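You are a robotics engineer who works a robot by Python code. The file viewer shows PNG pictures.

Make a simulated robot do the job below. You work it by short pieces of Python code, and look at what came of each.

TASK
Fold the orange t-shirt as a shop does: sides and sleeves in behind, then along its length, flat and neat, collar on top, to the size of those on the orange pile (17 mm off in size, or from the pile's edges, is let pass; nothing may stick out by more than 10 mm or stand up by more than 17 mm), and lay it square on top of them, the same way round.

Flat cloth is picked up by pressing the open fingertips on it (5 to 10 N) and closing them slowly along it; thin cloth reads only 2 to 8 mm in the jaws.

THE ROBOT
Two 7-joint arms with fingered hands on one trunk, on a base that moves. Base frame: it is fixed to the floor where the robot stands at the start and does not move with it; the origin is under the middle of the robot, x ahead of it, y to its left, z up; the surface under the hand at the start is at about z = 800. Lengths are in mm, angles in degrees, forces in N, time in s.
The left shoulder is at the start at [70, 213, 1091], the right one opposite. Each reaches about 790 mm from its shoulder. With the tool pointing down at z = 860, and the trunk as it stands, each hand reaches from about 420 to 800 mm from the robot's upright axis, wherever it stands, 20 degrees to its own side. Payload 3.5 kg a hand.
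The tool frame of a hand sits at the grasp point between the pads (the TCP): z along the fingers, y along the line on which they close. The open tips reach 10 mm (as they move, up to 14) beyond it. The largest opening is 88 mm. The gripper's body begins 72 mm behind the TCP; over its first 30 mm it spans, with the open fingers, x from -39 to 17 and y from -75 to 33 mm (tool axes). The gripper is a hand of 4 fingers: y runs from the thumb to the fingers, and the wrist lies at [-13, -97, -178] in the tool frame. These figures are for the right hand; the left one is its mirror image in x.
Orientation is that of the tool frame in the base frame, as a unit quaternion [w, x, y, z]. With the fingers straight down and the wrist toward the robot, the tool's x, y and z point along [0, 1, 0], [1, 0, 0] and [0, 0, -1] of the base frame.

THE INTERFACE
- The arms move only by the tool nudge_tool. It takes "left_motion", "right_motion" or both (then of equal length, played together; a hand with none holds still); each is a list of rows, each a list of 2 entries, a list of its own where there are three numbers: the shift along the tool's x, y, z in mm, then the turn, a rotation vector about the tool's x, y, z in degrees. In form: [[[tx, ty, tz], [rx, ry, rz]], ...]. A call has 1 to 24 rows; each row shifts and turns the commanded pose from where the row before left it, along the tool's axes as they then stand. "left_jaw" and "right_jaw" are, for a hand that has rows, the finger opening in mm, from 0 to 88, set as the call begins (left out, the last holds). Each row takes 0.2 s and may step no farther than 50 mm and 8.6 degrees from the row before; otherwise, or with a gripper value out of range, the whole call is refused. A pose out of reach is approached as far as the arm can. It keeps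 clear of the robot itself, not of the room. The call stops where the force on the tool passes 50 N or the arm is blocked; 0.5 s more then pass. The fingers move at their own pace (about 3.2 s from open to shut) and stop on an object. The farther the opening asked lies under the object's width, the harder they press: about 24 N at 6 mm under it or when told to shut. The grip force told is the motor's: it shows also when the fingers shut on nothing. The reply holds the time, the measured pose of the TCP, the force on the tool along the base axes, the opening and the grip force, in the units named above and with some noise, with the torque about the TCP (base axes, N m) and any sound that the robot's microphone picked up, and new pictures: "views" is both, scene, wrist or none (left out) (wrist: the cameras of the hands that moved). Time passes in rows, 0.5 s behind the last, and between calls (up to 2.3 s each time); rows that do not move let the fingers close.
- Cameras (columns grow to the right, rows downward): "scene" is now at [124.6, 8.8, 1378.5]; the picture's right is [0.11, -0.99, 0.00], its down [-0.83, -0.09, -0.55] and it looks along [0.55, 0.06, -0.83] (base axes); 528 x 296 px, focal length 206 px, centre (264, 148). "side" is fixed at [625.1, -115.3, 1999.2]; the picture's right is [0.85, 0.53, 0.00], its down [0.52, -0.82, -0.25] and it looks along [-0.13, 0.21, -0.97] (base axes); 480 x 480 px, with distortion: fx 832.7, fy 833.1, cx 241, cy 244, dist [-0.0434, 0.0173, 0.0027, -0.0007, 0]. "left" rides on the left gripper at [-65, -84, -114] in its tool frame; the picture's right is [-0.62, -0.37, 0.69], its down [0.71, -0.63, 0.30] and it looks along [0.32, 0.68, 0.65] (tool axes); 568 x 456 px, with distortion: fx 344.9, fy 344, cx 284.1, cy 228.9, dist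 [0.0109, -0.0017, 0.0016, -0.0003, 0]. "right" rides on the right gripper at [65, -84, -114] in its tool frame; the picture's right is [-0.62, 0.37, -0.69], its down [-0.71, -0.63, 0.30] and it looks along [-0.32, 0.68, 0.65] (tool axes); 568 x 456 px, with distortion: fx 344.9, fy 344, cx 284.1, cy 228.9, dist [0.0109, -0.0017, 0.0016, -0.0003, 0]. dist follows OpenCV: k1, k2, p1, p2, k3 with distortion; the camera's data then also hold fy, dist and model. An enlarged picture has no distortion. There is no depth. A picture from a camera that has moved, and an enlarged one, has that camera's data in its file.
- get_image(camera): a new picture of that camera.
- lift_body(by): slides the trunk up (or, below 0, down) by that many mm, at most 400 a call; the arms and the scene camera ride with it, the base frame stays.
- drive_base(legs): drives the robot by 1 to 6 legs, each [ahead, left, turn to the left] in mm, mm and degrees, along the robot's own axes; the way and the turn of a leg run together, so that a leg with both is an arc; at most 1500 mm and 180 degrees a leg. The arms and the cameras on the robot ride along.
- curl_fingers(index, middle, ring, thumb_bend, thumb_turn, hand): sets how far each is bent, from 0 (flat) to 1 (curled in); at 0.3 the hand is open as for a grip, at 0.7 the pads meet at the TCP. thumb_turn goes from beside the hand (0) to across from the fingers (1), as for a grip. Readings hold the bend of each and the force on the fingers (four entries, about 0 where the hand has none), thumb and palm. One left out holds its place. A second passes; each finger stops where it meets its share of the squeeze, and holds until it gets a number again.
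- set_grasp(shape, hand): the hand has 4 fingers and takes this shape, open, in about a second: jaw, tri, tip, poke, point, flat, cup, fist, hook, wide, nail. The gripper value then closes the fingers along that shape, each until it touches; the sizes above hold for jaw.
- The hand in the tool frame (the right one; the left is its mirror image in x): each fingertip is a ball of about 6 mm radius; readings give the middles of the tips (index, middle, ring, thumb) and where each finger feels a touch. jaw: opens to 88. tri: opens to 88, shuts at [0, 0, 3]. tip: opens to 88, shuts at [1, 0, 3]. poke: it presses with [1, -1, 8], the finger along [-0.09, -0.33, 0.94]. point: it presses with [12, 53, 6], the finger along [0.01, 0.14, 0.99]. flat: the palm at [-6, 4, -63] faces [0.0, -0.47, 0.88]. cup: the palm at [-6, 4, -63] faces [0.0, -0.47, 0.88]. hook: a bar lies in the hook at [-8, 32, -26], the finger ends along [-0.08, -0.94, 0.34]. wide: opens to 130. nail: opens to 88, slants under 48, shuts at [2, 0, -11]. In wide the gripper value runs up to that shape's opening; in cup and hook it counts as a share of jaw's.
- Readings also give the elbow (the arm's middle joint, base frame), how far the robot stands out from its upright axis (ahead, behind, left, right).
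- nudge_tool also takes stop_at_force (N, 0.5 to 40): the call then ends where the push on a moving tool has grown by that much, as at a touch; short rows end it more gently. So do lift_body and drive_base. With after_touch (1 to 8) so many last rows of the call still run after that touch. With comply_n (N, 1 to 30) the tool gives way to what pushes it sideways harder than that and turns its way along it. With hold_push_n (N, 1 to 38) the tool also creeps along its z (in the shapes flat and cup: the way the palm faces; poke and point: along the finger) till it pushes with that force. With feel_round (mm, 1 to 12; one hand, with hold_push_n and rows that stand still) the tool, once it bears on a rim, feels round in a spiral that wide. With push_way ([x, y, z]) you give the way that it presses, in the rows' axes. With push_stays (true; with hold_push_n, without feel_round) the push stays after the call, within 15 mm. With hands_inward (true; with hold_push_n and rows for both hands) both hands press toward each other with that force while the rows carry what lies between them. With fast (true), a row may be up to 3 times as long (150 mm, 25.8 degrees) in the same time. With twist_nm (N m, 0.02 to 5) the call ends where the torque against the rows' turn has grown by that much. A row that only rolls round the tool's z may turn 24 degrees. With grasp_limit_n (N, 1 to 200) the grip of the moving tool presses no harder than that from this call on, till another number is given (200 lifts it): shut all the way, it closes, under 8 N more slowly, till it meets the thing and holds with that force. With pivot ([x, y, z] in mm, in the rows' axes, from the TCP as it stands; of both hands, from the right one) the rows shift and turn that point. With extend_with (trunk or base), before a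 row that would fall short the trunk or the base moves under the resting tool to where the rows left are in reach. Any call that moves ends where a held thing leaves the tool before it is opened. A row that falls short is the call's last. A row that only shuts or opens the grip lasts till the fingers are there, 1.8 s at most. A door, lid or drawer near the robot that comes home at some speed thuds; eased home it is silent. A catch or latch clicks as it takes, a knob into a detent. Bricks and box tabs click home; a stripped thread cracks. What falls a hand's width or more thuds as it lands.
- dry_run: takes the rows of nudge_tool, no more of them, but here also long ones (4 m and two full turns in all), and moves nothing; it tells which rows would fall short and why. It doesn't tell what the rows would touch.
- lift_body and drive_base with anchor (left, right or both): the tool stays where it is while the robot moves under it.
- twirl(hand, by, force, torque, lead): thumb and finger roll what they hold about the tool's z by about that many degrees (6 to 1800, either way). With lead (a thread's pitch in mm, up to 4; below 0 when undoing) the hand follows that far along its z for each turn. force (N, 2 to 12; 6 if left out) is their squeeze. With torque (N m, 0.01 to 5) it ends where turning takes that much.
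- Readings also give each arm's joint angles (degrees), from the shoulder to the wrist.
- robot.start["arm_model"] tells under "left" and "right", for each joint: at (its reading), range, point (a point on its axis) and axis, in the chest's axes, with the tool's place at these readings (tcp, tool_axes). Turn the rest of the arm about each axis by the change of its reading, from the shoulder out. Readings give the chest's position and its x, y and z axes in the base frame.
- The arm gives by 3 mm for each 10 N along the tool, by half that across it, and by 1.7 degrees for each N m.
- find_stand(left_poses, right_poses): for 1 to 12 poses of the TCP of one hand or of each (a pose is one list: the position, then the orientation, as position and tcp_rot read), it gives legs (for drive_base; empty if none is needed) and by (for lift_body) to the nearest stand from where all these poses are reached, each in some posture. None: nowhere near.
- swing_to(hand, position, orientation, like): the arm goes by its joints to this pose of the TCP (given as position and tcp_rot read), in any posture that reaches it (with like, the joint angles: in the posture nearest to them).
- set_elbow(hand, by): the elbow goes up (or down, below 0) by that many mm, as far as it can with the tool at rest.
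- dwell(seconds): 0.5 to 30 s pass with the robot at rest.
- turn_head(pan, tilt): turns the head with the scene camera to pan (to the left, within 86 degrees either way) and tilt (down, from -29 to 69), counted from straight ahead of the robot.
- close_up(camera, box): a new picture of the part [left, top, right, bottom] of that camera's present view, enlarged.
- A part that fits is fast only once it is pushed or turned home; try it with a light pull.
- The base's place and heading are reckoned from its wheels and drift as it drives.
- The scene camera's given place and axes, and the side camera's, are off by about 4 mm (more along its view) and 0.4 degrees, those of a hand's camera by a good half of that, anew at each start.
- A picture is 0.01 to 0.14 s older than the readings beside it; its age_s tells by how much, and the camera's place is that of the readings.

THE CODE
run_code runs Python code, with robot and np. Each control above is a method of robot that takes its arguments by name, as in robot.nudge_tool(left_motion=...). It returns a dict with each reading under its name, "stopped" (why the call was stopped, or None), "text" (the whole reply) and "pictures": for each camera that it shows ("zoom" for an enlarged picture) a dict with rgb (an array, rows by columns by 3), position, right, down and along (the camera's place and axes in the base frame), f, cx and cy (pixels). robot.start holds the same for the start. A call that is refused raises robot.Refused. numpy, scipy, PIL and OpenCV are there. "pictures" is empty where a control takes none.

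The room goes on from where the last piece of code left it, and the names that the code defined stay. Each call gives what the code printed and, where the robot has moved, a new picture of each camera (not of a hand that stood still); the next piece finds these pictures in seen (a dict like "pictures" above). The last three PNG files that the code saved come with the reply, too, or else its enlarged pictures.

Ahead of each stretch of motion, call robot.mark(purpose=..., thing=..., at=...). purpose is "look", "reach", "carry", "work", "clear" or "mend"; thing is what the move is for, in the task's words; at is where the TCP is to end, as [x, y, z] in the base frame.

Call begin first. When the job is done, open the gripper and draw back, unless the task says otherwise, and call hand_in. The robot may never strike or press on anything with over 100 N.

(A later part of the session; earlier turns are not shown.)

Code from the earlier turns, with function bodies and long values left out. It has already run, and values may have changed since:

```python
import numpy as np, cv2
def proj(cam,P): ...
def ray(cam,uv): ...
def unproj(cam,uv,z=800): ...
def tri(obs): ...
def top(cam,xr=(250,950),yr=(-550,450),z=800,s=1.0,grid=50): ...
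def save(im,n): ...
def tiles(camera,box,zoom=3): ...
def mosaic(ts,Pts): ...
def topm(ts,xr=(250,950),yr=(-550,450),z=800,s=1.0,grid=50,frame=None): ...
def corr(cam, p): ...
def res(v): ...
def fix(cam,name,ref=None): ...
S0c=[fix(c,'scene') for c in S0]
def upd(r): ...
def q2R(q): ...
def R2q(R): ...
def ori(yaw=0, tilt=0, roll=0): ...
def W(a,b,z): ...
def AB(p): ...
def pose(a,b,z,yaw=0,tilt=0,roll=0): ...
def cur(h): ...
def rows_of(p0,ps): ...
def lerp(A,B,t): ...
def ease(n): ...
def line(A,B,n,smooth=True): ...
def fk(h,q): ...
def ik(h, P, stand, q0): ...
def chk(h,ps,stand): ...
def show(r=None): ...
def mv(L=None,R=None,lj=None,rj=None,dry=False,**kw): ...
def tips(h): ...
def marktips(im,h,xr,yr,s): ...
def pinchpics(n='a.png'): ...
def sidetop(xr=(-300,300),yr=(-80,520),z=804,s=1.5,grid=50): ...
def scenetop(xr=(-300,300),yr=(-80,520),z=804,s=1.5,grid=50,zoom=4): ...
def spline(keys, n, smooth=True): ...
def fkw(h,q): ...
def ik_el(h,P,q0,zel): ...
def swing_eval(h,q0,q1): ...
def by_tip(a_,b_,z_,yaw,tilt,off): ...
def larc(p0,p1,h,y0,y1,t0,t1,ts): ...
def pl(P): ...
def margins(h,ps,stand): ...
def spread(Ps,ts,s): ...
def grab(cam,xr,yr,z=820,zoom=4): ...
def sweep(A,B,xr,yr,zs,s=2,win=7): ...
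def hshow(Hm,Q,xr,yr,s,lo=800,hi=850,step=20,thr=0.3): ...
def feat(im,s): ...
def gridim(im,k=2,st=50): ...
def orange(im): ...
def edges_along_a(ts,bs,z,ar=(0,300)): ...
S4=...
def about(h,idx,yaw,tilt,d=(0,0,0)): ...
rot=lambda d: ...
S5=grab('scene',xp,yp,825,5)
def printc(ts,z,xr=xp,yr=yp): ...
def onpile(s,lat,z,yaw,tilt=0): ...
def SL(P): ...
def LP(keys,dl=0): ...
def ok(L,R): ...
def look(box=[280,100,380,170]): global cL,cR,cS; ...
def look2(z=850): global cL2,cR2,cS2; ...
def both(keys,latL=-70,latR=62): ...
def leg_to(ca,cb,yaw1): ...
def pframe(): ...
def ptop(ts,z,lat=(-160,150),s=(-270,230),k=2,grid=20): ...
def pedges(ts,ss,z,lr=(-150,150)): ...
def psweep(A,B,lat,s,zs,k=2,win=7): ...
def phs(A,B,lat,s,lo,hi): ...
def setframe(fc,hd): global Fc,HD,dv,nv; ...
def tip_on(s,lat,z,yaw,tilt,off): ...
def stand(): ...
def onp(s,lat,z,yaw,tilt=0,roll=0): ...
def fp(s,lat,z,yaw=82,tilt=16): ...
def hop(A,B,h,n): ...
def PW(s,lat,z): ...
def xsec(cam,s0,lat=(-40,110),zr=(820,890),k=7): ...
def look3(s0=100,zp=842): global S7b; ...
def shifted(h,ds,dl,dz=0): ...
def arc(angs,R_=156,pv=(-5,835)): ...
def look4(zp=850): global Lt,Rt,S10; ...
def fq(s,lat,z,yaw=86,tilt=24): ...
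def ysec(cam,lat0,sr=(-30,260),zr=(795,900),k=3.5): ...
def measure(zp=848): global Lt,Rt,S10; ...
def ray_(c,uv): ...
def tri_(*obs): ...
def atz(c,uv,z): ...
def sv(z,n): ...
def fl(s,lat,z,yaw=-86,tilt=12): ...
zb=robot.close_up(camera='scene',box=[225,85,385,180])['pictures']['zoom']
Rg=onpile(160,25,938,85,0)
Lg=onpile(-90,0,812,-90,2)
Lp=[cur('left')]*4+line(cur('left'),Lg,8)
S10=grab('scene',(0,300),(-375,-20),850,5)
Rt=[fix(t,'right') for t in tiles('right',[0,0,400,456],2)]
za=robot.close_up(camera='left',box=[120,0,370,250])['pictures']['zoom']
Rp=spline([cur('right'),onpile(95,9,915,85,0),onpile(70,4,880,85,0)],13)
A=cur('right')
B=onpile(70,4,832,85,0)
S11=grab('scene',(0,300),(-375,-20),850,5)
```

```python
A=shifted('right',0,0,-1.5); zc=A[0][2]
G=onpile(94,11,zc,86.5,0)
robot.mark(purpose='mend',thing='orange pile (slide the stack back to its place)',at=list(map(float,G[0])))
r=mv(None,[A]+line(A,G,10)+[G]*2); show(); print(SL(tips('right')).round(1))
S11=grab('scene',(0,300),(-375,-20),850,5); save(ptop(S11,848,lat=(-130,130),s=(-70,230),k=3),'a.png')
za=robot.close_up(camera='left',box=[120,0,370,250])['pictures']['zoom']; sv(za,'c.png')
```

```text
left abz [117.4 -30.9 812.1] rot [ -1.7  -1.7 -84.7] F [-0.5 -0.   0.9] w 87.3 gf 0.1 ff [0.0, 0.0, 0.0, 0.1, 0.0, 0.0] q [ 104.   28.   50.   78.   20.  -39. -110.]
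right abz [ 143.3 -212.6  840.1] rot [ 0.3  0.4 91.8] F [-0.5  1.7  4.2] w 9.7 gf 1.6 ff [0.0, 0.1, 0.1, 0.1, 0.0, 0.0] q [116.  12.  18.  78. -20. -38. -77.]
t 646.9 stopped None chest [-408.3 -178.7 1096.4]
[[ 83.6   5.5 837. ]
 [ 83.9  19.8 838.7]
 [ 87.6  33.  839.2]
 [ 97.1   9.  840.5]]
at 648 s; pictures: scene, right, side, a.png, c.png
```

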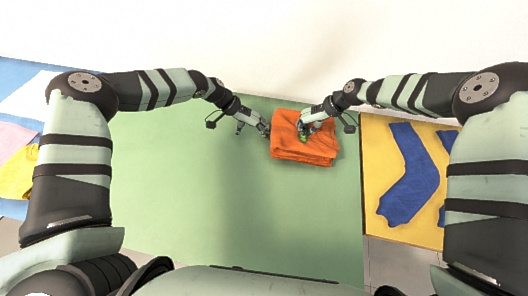

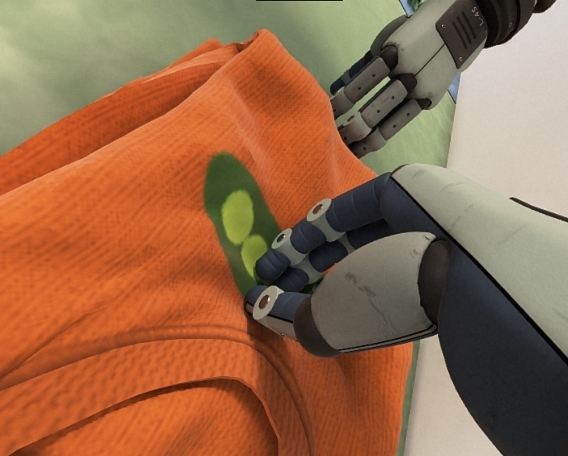

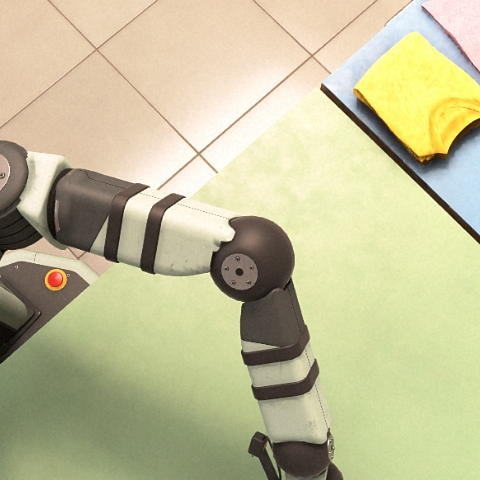

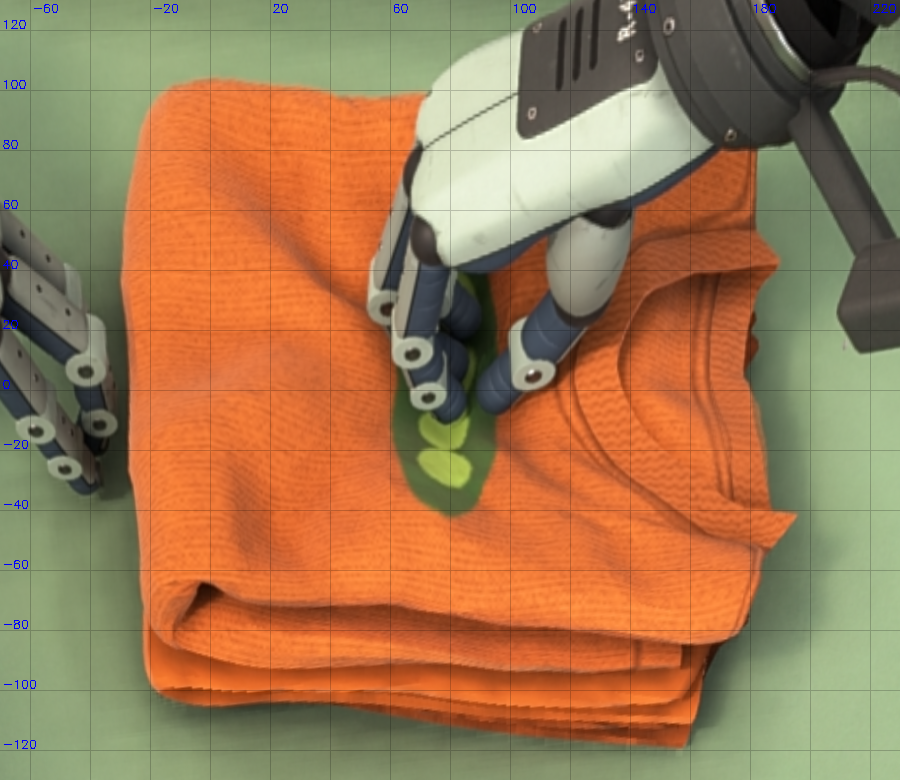

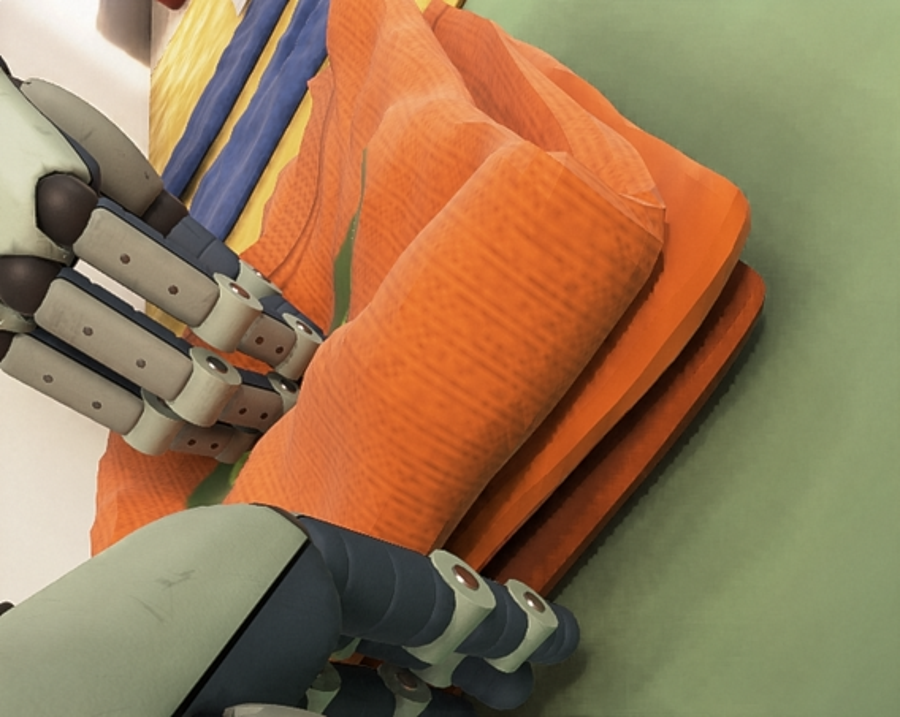

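```python
A=shifted('right',-5,-1,0); B=shifted('right',-5,-1,-10)
robot.mark(purpose='work',thing='orange t-shirt (press the hump flat)',at=list(map(float,B[0])))
r=mv(None,line(cur('right'),A,2,False)+line(A,B,5,False),stop_at_force=11); show(); print(SL(tips('right')).round(1))
upd(robot.dwell(seconds=4)); show(); print(SL(tips('right')).round(1))
```

```text
left abz [116.8 -30.8 812.3] rot [ -1.7  -1.7 -84.7] F [-0.7 -0.1  0.8] w 87.3 gf 0.0 ff [0.1, 0.1, 0.0, 0.0, 0.0, 0.1] q [ 104.   28.   50.   78.   20.  -39. -110.]
right abz [ 142.4 -207.8  834.6] rot [ 0.1 -0.1 91.8] F [-0.5  1.1 11.6] w 9.0 gf 0.8 ff [0.0, 0.0, 0.2, 0.0, 0.1, 0.1] q [116.  12.  18.  78. -20. -37. -77.]
t 649.6 stopped None chest [-409.6 -178.7 1096.2]
[[ 78.5   5.2 832.6]
 [ 79.4  19.3 831.9]
 [ 84.   33.1 834. ]
 [ 95.5   9.4 833.9]]
left abz [117.  -30.9 812.3] rot [ -1.7  -1.7 -84.7] F [-0.6 -0.1  0.7] w 87.3 gf 0.0 ff [0.0, 0.0, 0.1, 0.1, 0.0, 0.0] q [ 104.   28.   50.   78.   20.  -39. -110.]
right abz [ 142.5 -207.7  834.5] rot [ 0.2  0.  91.8] F [-0.7  1.1 11.4] w 9.1 gf 0.8 ff [0.0, 0.1, 0.0, 0.1, 0.0, 0.0] q [115.  12.  18.  78. -20. -37. -77.]
t 653.7 stopped None chest [-409.5 -178.8 1096.1]
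[[ 78.5   5.3 832.5]
 [ 79.4  19.4 831.8]
 [ 84.   33.2 833.9]
 [ 95.5   9.5 833.8]]
at 654 s; pictures: scene, right, side
```

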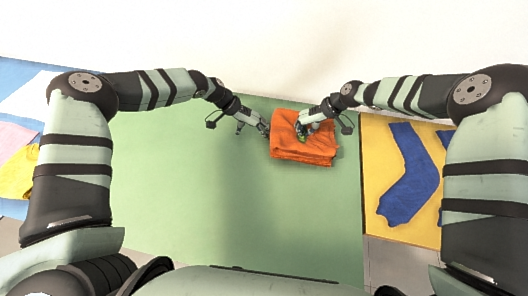

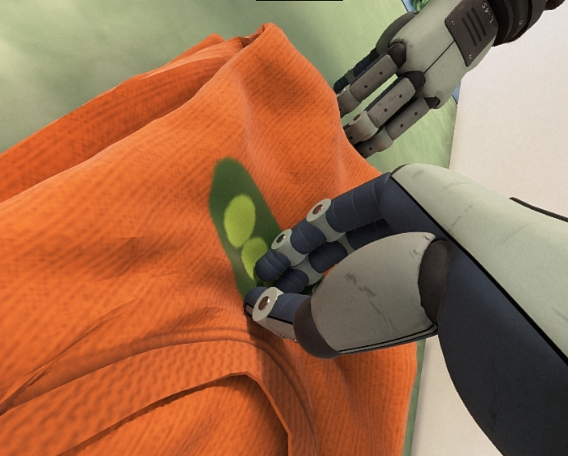

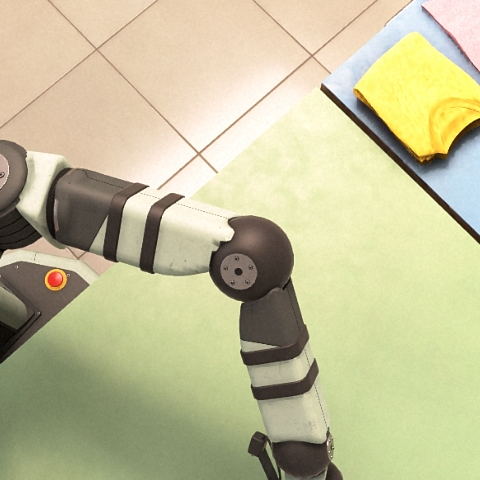

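```python
B=shifted('right',0,0,38)
robot.mark(purpose='clear',thing='orange t-shirt',at=list(map(float,onpile(165,30,938,85,0)[0])))
r=mv(None,line(cur('right'),B,7),rj=24); show(); print(SL(tips('right')).round(1))
za=robot.close_up(camera='left',box=[100,0,350,250])['pictures']['zoom']; sv(za,'c.png')
```

```text
left abz [117.7 -31.1 812.1] rot [ -1.6  -1.6 -84.7] F [-0.3  0.1  0.7] w 87.3 gf 0.0 ff [0.0, 0.1, 0.0, 0.1, 0.0, 0.1] q [ 104.   28.   50.   78.   20.  -39. -110.]
right abz [ 142.8 -208.8  865.3] rot [ 0.2  0.5 91.7] F [ 0.3 -0.  -0.3] w 19.0 gf 0.0 ff [0.0, 0.1, 0.0, 0.0, 0.0, 0.1] q [120.  12.  18.  79. -20. -39. -75.]
t 655.6 stopped None chest [-407.5 -179.1 1096. ]
[[ 75.    5.1 862.4]
 [ 73.9  20.4 862.8]
 [ 75.7  33.7 865.2]
 [ 97.7   8.  863.5]]
at 656 s; pictures: scene, right, side, c.png
```

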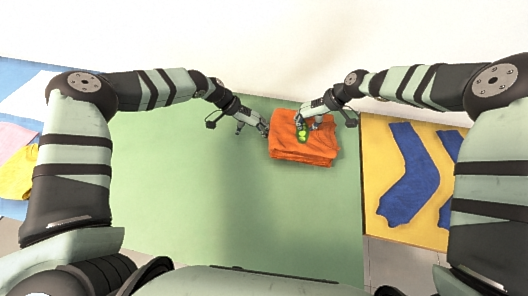

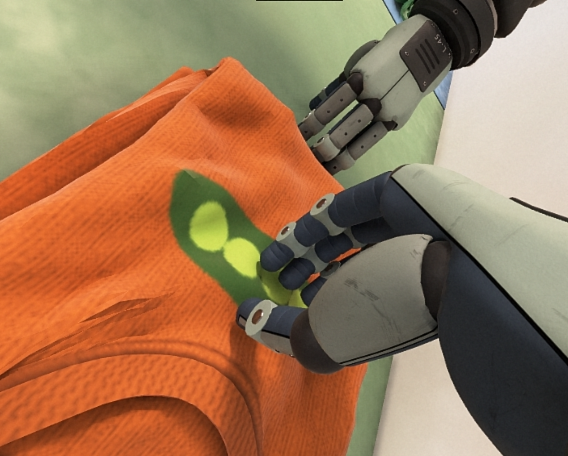

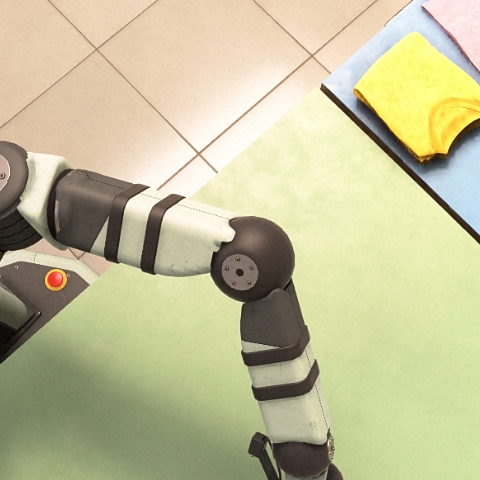

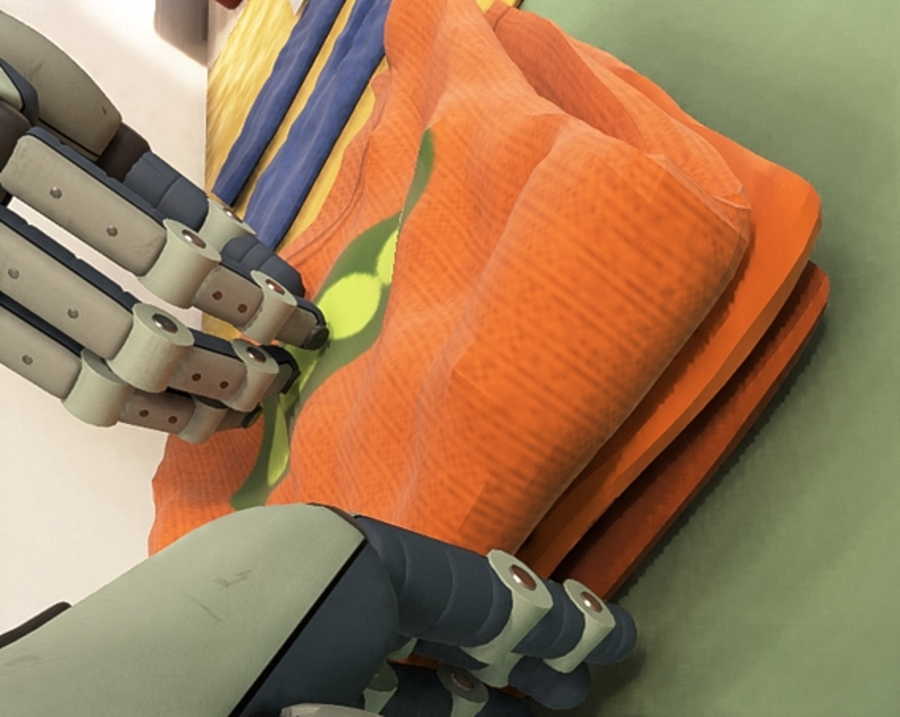

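```python
Rg=onpile(170,30,938,85,0)
r=mv(None,spline([cur('right'),shifted('right',10,2,30),Rg],8)); show()
S10=grab('scene',(0,300),(-375,-20),850,5)
Rt=[fix(t,'right') for t in tiles('right',[0,0,400,456],2)]
save(ptop(S10,848,lat=(-130,130),s=(-70,230),k=3),'a.png')
save(phs(S10,Rt,(-110,110),(-60,210),825,880),'b.png')
za=robot.close_up(camera='left',box=[100,0,380,250])['pictures']['zoom']; sv(za,'c.png'); cl=fix(za,'left')
```

```text
left abz [117.7 -31.3 811.9] rot [ -1.6  -1.6 -84.7] F [-0.4  0.1  0.5] w 87.3 gf 0.1 ff [0.0, 0.1, 0.0, 0.0, 0.0, 0.1] q [ 104.   28.   50.   78.   20.  -39. -110.]
right abz [ 169.7 -288.7  938.6] rot [-0.1  0.1 90.2] F [ 0.1  0.1 -0.3] w 23.5 gf 0.1 ff [0.0, 0.0, 0.0, 0.0, 0.0, 0.1] q [127.  20.  15.  74. -22. -53. -74.]
t 657.8 stopped None chest [-407.4 -179.3 1096. ]
at 658 s; pictures: scene, right, side, a.png, b.png, c.png
```

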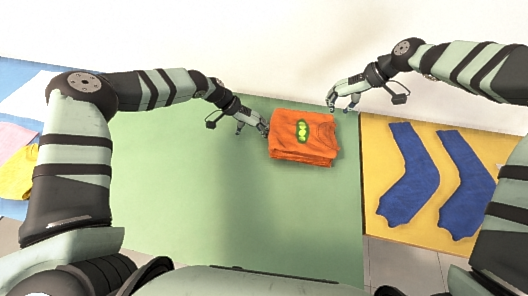

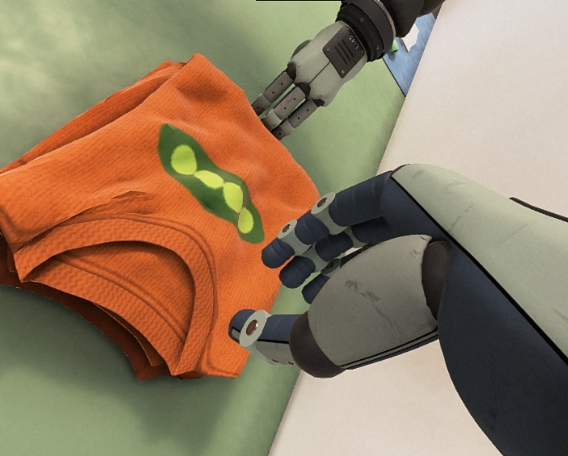

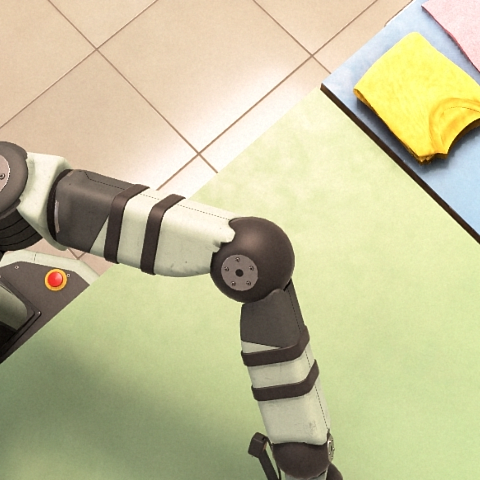

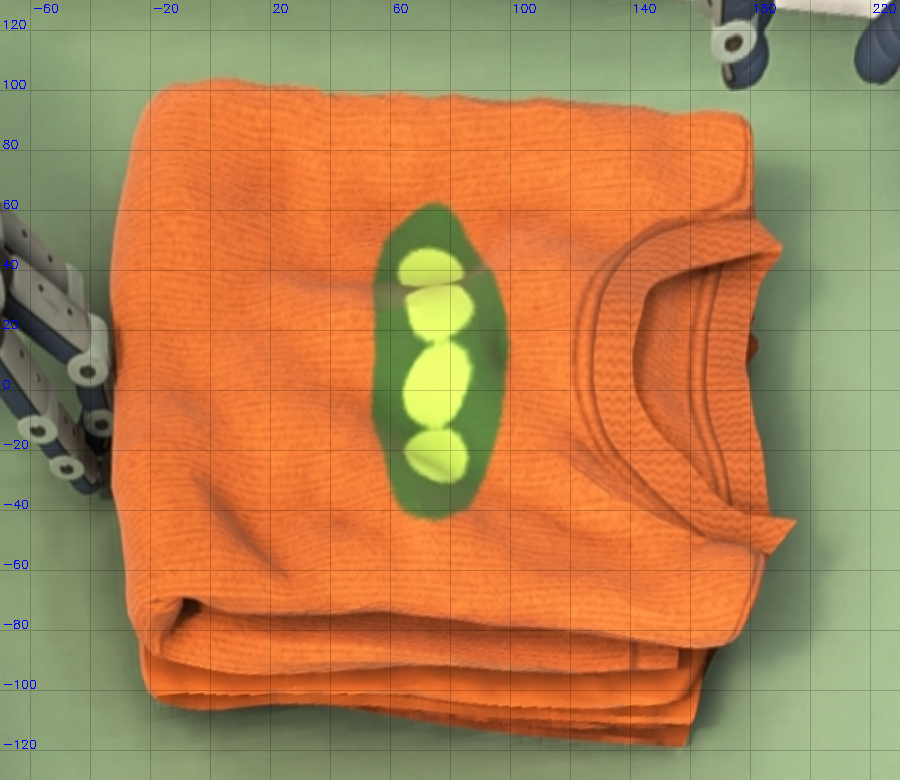

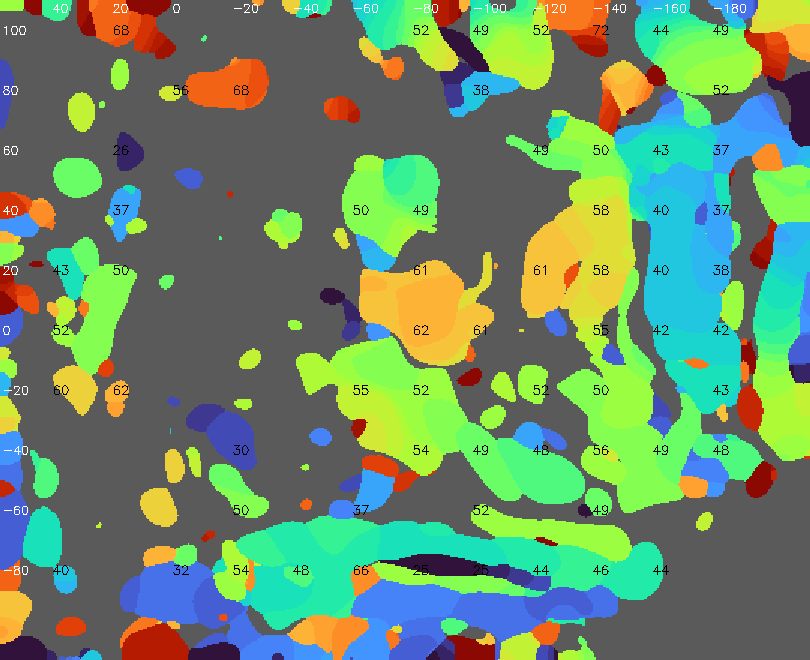

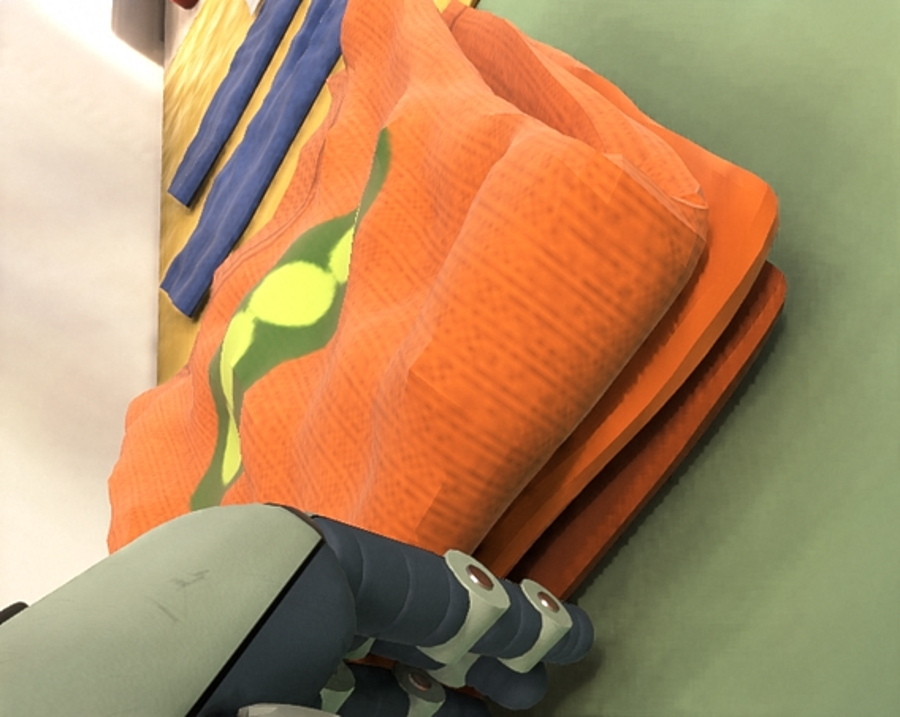

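```python
ims=[]
for n in ['S0','S0c','P_S','H_S','O_S','S1','S2','S3','S4','S5','S8','S9']:
    ts=globals()[n]
    try:
        im=ptop(ts,824,lat=(-130,150),s=(-60,240),k=1,grid=100)
    except Exception as e:
        print(n,e); continue
    cv2.putText(im,n,(100,270),0,0.7,(255,255,255),2); ims.append(im); print(n,len(ts),SL(np.array(ts[0]['position'])).round(),round(ts[0]['f']))
while len(ims)%4: ims.append(ims[0]*0)
save(np.vstack([np.hstack(ims[i:i+4]) for i in range(0,len(ims),4)]),'a.png')
```

```text
S0 9 [-212. -592. 1378.] 824
S0c 9 [-212. -596. 1380.] 824
P_S 4 [-248. -399. 1379.] 1034
H_S 2 [  -1. -420. 1381.] 1034
O_S 9 [-248. -399. 1380.] 1034
S1 4 [-248. -399. 1380.] 1034
S2 4 [-248. -399. 1380.] 1034
S3 4 [-248. -398. 1380.] 1034
S4 4 [-344. -423. 1380.] 1236
S5 2 [   2. -422. 1380.] 1034
S8 4 [-247. -398. 1385.] 1034
S9 4 [   2. -418. 1385.] 1034
at 658 s; pictures: a.png
```

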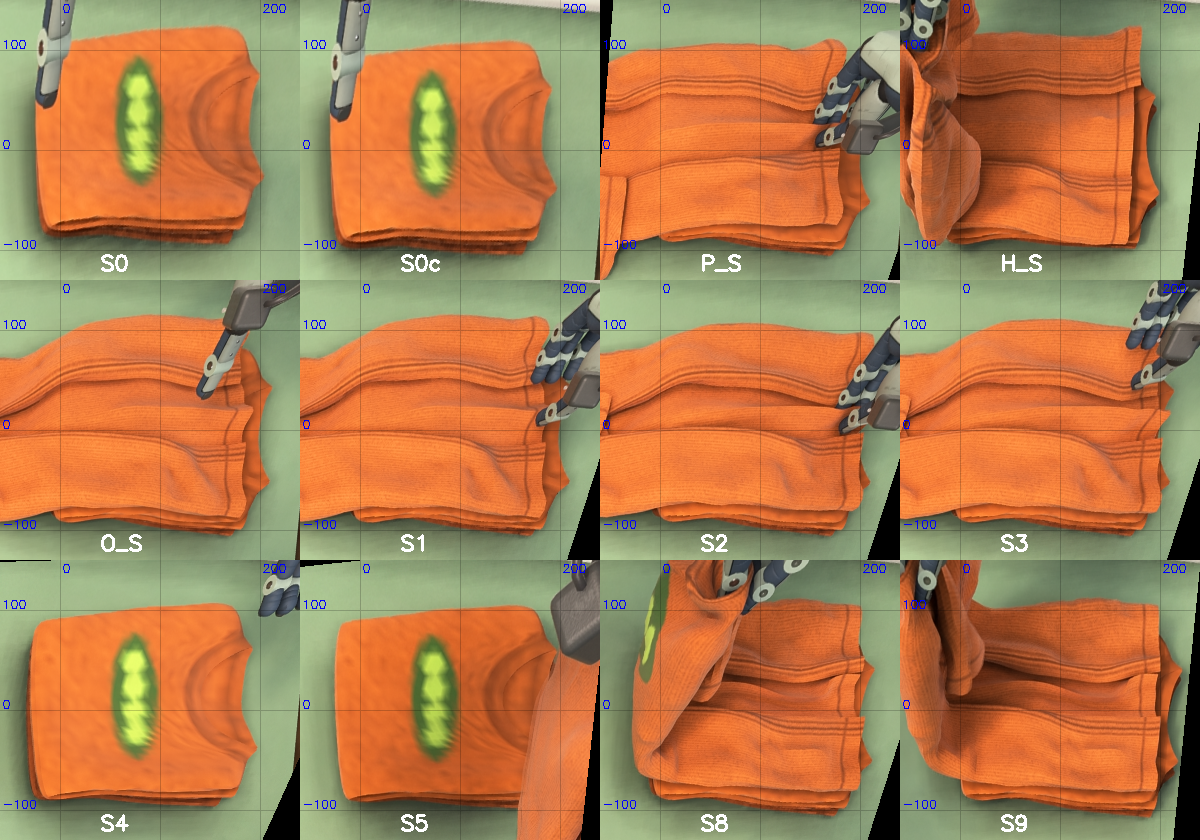

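```python
save(ptop(S4,826,lat=(-130,130),s=(-70,230),k=3),'a.png'); save(ptop(S5,826,lat=(-130,130),s=(-70,230),k=3),'b.png'); save(ptop(S0c,826,lat=(-130,130),s=(-70,230),k=3),'c.png')
```

```text
at 658 s; pictures: a.png, b.png, c.png
```

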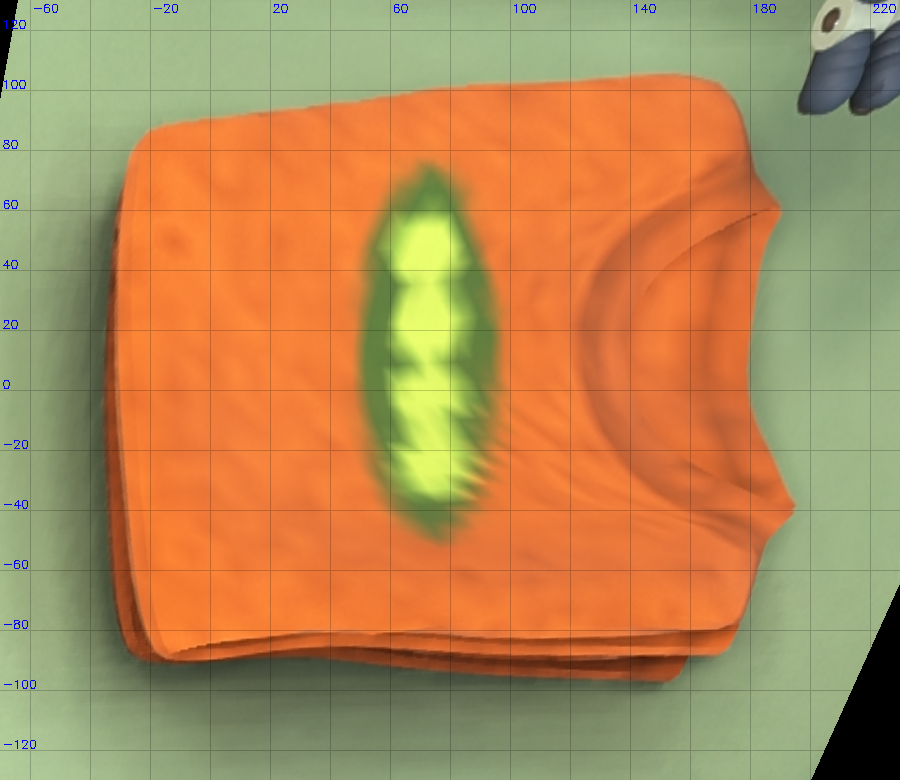

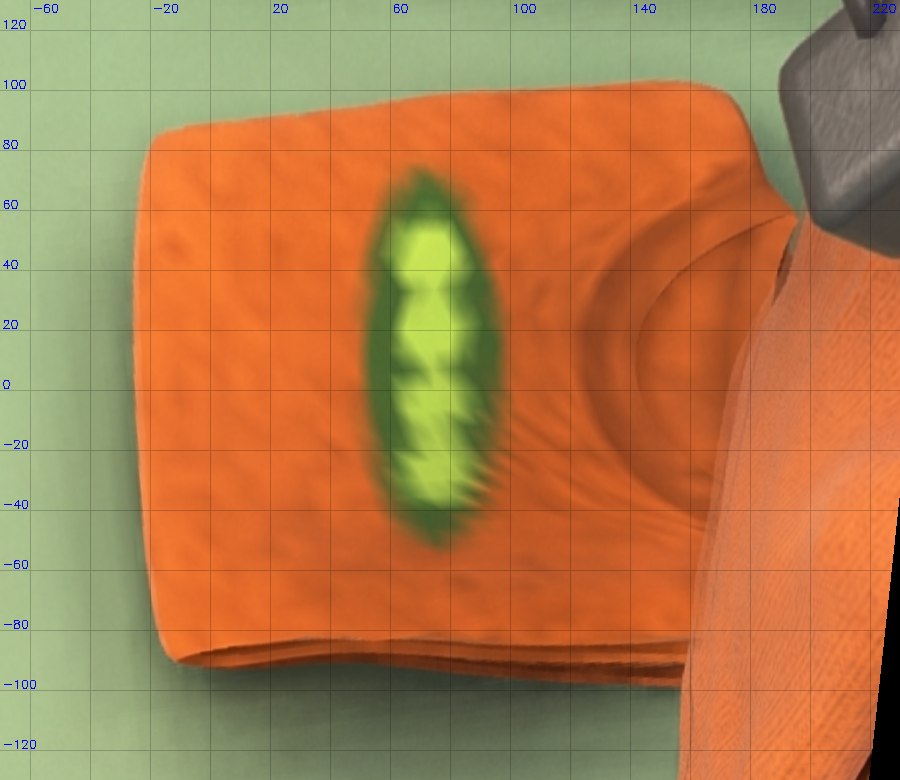

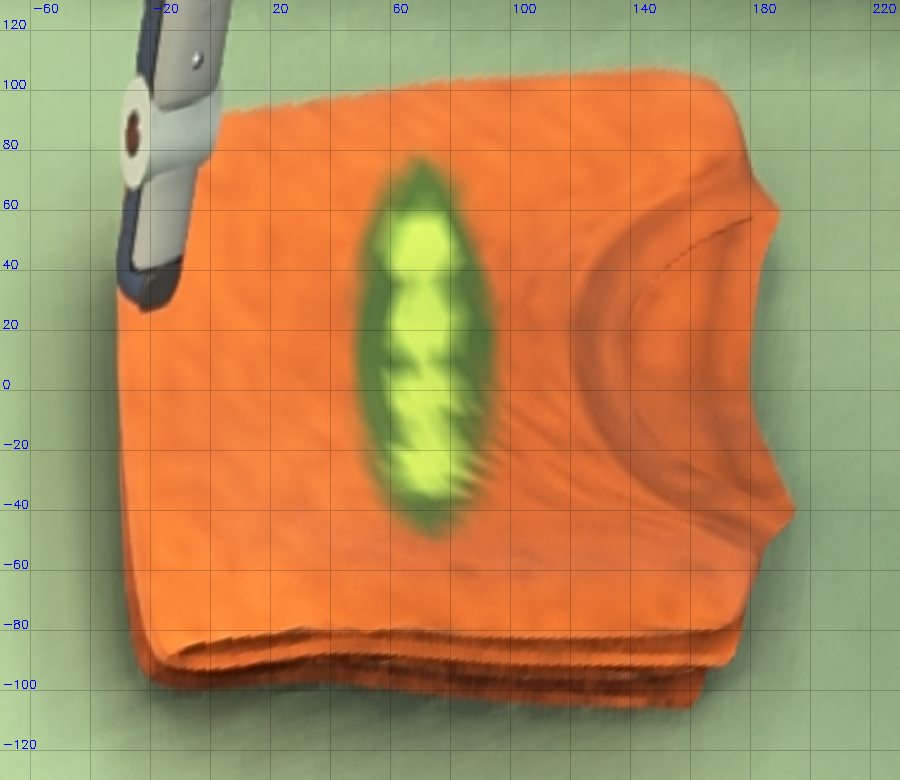

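```python
print(SL(np.array(cl['position'])))
save(xsec(cl,-8,lat=(-110,110),zr=(820,900),k=4),'a.png')
cr=fix(robot.close_up(camera='right',box=[100,20,400,260])['pictures']['zoom'],'right'); print(SL(np.array(cr['position'])))
save(xsec(cr,-20,lat=(-110,110),zr=(820,900),k=4),'b.png')
Hm,Q=psweep(S10,Rt,(-110,110),(-60,210),np.arange(835,872,1.0),k=3,win=9)
save(hshow(Hm,Q,(-110,110),(-210,60),3,835,872),'c.png')
```

```text
[-178.31  -65.21  927.54]
[ 246.44  -40.42 1048.22]
at 658 s; pictures: a.png, b.png, c.png
```

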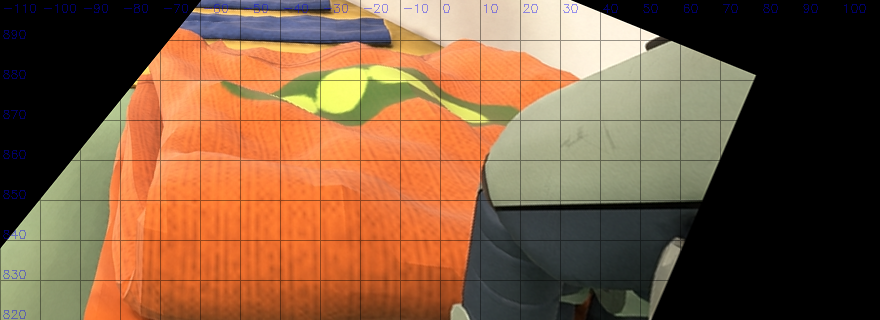

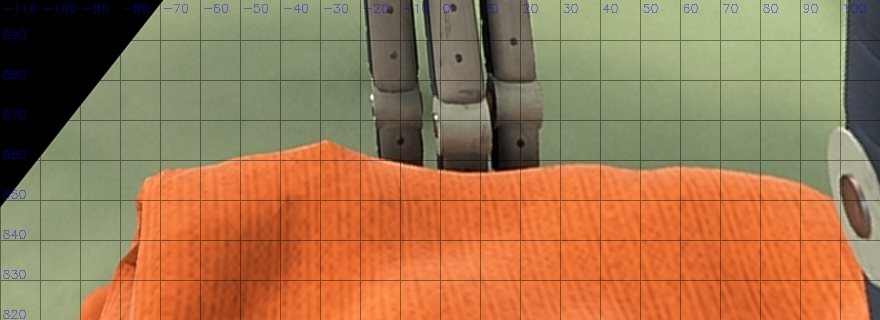

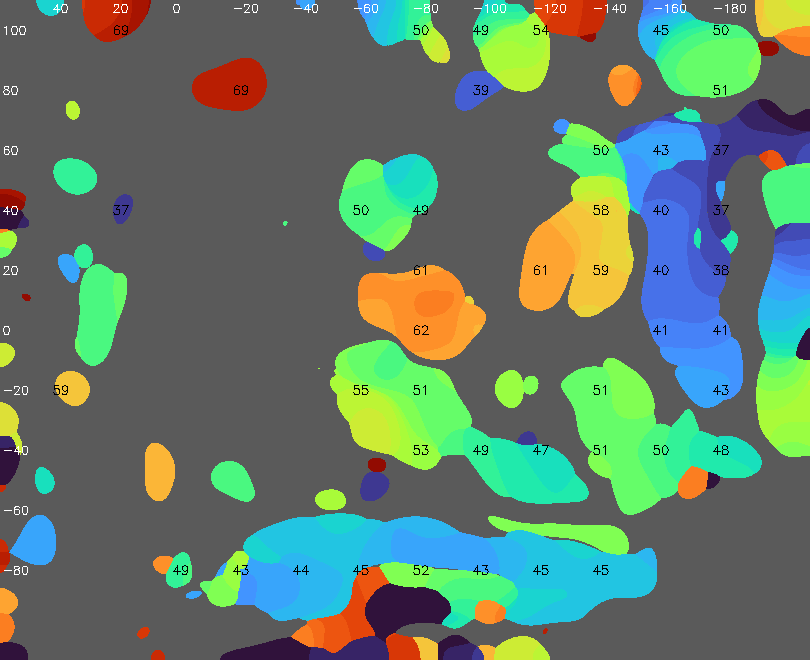

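```python
Lg=onpile(18,-45,876,-86,0); Rg=onpile(118,12,880,85,0)
Lp=spline([cur('left'),shifted('left',-12,-3,18),onpile(-85,-22,880,-88,1),onpile(-20,-42,892,-86,0),Lg],13)
Rp=spline([cur('right'),onpile(130,16,905,85,0),Rg],13)
print(ok(Lp,Rp))
robot.mark(purpose='reach',thing='orange t-shirt (hump and near edge)',at=list(map(float,Rg[0])))
r=mv(Lp,Rp,lj=36,rj=14); show(); print(SL(tips('left')).round(1)); print(SL(tips('right')).round(1))
S11=grab('scene',(0,300),(-375,-20),850,5); save(ptop(S11,848,lat=(-130,130),s=(-70,230),k=3),'a.png')
```

```text
True
left abz [  81.5 -142.4  875.8] rot [ -0.2  -0.2 -81.1] F [-0.3  0.   0.5] w 36.5 gf 0.0 ff [0.0, 0.1, 0.0, 0.1, 0.0, 0.0] q [112.  21.  58.  92.  25. -25. -91.]
right abz [ 147.3 -236.4  879.7] rot [ 0.   0.  90.1] F [ 0.2 -0.  -0.4] w 13.6 gf 0.0 ff [0.0, 0.0, 0.1, 0.0, 0.1, 0.0] q [123.  15.  15.  80. -22. -41. -75.]
t 661.5 stopped None chest [-407.5 -179.5 1096.3]
[[ 42.2 -48.6 872.7]
 [ 41.6 -34.7 872.5]
 [ 39.8 -20.9 875.4]
 [ -7.7 -46.8 873.9]]
[[103.7   8.  876.9]
 [105.1  22.3 875.6]
 [104.6  35.7 879.2]
 [130.3  10.2 876.6]]
at 661 s; pictures: scene, right, left, side, a.png
```

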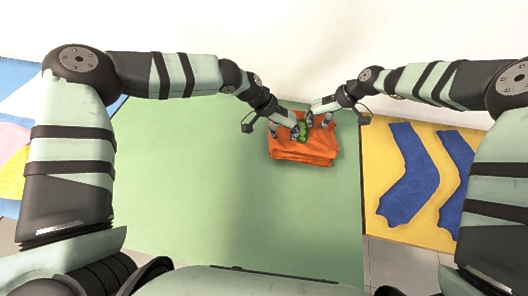

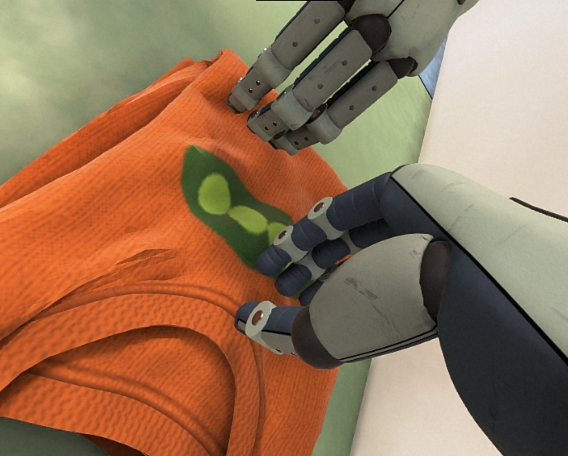

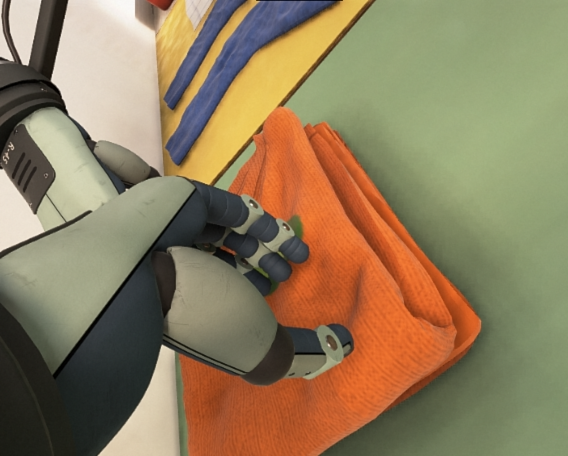

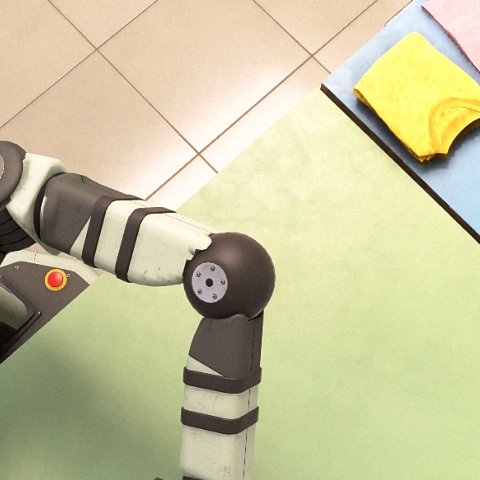

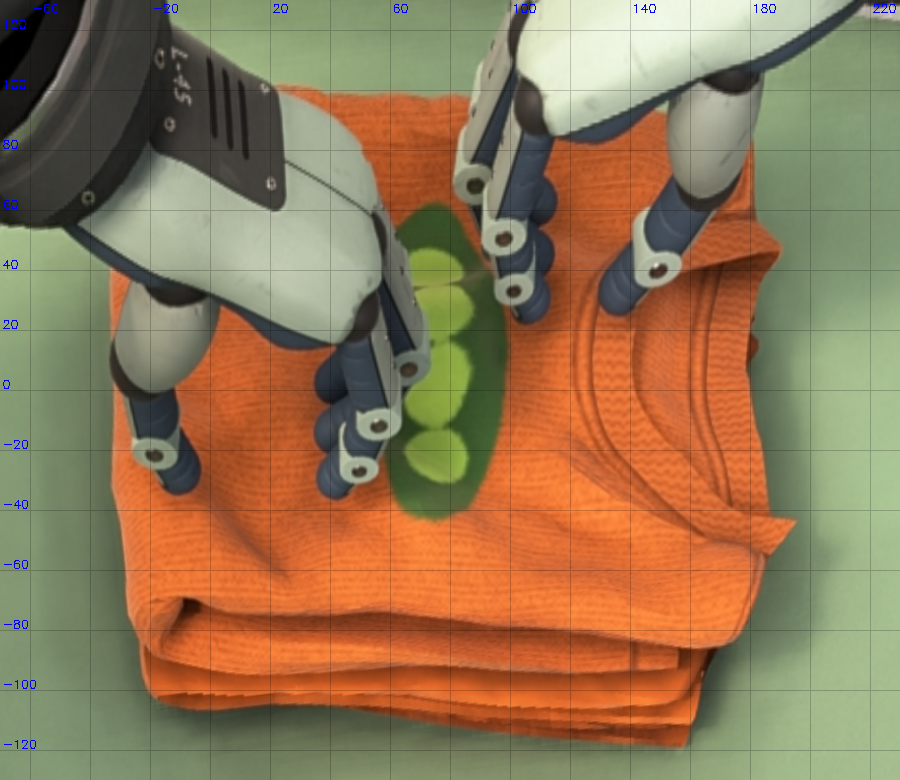

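```python
Lg=onpile(21,-45,842.5,-86,0); Rg=onpile(118,10,831,85,0)
robot.mark(purpose='work',thing='orange t-shirt (press the hump, smooth the near edge outward)',at=list(map(float,Rg[0])))
r=mv(line(cur('left'),Lg,9,False)+[Lg]*3,line(cur('right'),Rg,12,False),stop_at_force=12); show(); print(SL(tips('left')).round(1)); print(SL(tips('right')).round(1))
S11=grab('scene',(0,300),(-375,-20),850,5); save(ptop(S11,848,lat=(-130,130),s=(-70,230),k=3),'a.png')
```

```text
left abz [  82.  -146.5  843.1] rot [ -0.    0.2 -80.9] F [-0.1  0.2  1.9] w 36.7 gf 0.0 ff [0.1, 0.0, 0.0, 0.0, 0.0, 0.1] q [108.  19.  56.  90.  23. -22. -92.]
right abz [ 145.8 -237.   836.1] rot [-0.  -0.5 89.7] F [ 0.5  0.2 10.5] w 12.7 gf 0.1 ff [0.1, 0.1, 0.0, 0.1, 0.0, 0.0] q [117.  14.  14.  79. -23. -36. -77.]
t 665.1 stopped None chest [-409.1 -179.3 1096.5]
[[ 46.3 -48.3 839.9]
 [ 45.7 -34.4 839.6]
 [ 43.9 -20.6 842.5]
 [ -3.6 -46.6 841.3]]
[[104.2   6.6 833.3]
 [105.   21.3 832.7]
 [106.6  34.8 835.1]
 [130.1   9.2 832.3]]
at 665 s; pictures: scene, right, left, side, a.png
```

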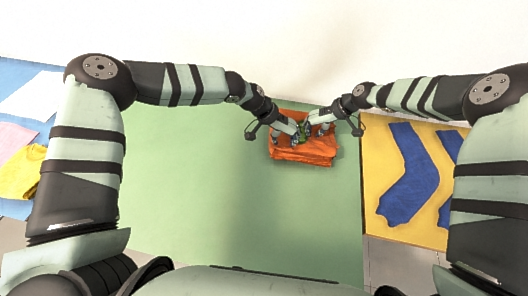

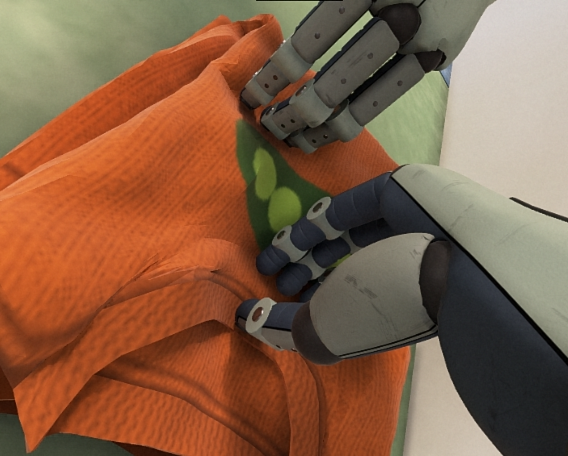

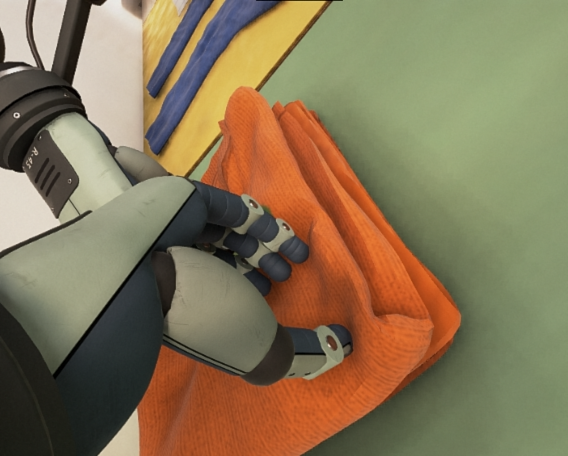

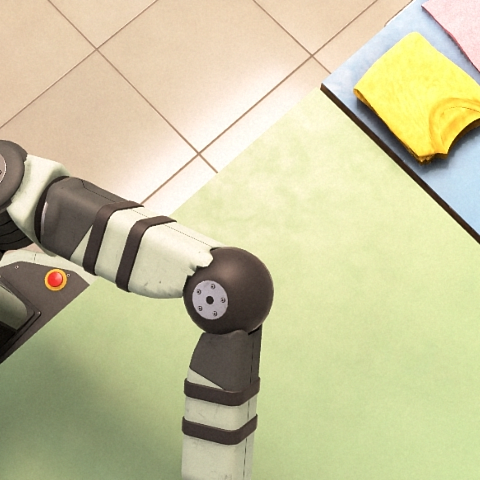

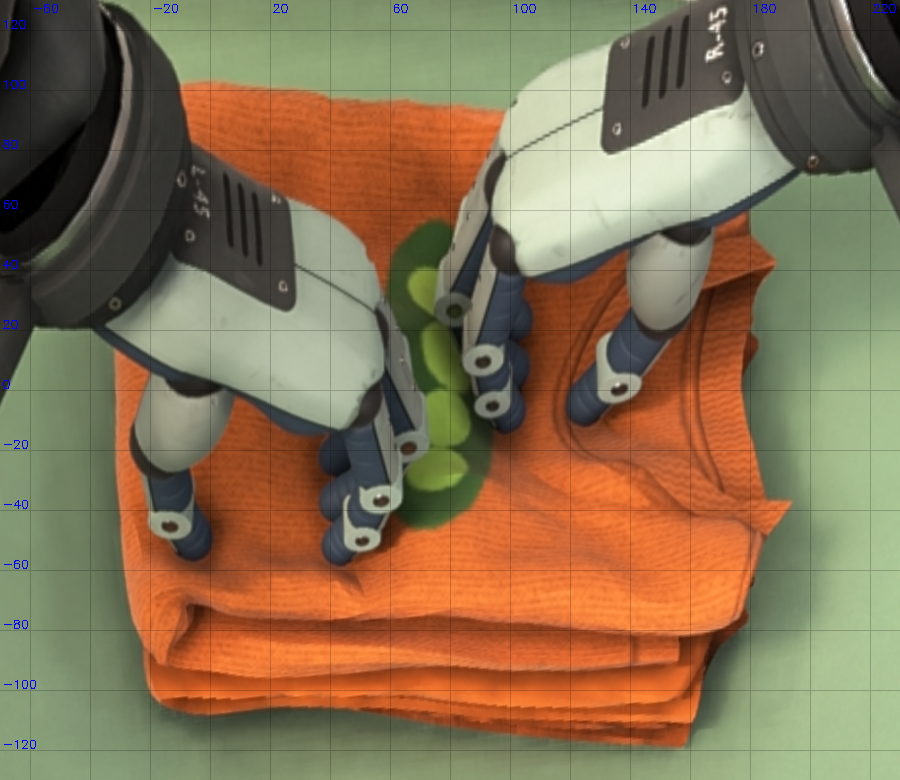

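```python
A=shifted('left',0,0,-2); G=onpile(22,-61,A[0][2]-0.5,-86,0)
r=mv([A]+line(A,G,8)+[G]*2,None); show(); print(SL(tips('left')).round(1))
S11=grab('scene',(0,300),(-375,-20),850,5); save(ptop(S11,848,lat=(-130,130),s=(-70,230),k=3),'a.png')
za=robot.close_up(camera='left',box=[220,70,500,400])['pictures']['zoom']; sv(za,'c.png')
```

```text
left abz [  66.  -147.4  840.9] rot [  0.1   0.1 -80.9] F [ 1.1 -0.3  2.6] w 34.4 gf 0.0 ff [0.1, 0.0, 0.1, 0.0, 0.0, 0.0] q [108.  21.  56.  95.  23. -20. -92.]
right abz [ 145.4 -236.7  836.1] rot [-0.  -0.5 89.7] F [-0.3  0.7 10.5] w 13.8 gf 0.0 ff [0.1, 0.0, 0.0, 0.0, 0.0, 0.0] q [117.  14.  14.  79. -23. -36. -77.]
t 667.7 stopped None chest [-409.2 -179.2 1096.5]
[[ 43.4 -64.7 838. ]
 [ 43.9 -50.5 836.6]
 [ 43.3 -36.6 840.4]
 [ -4.  -61.8 837.1]]
at 668 s; pictures: scene, left, side, a.png, c.png
```

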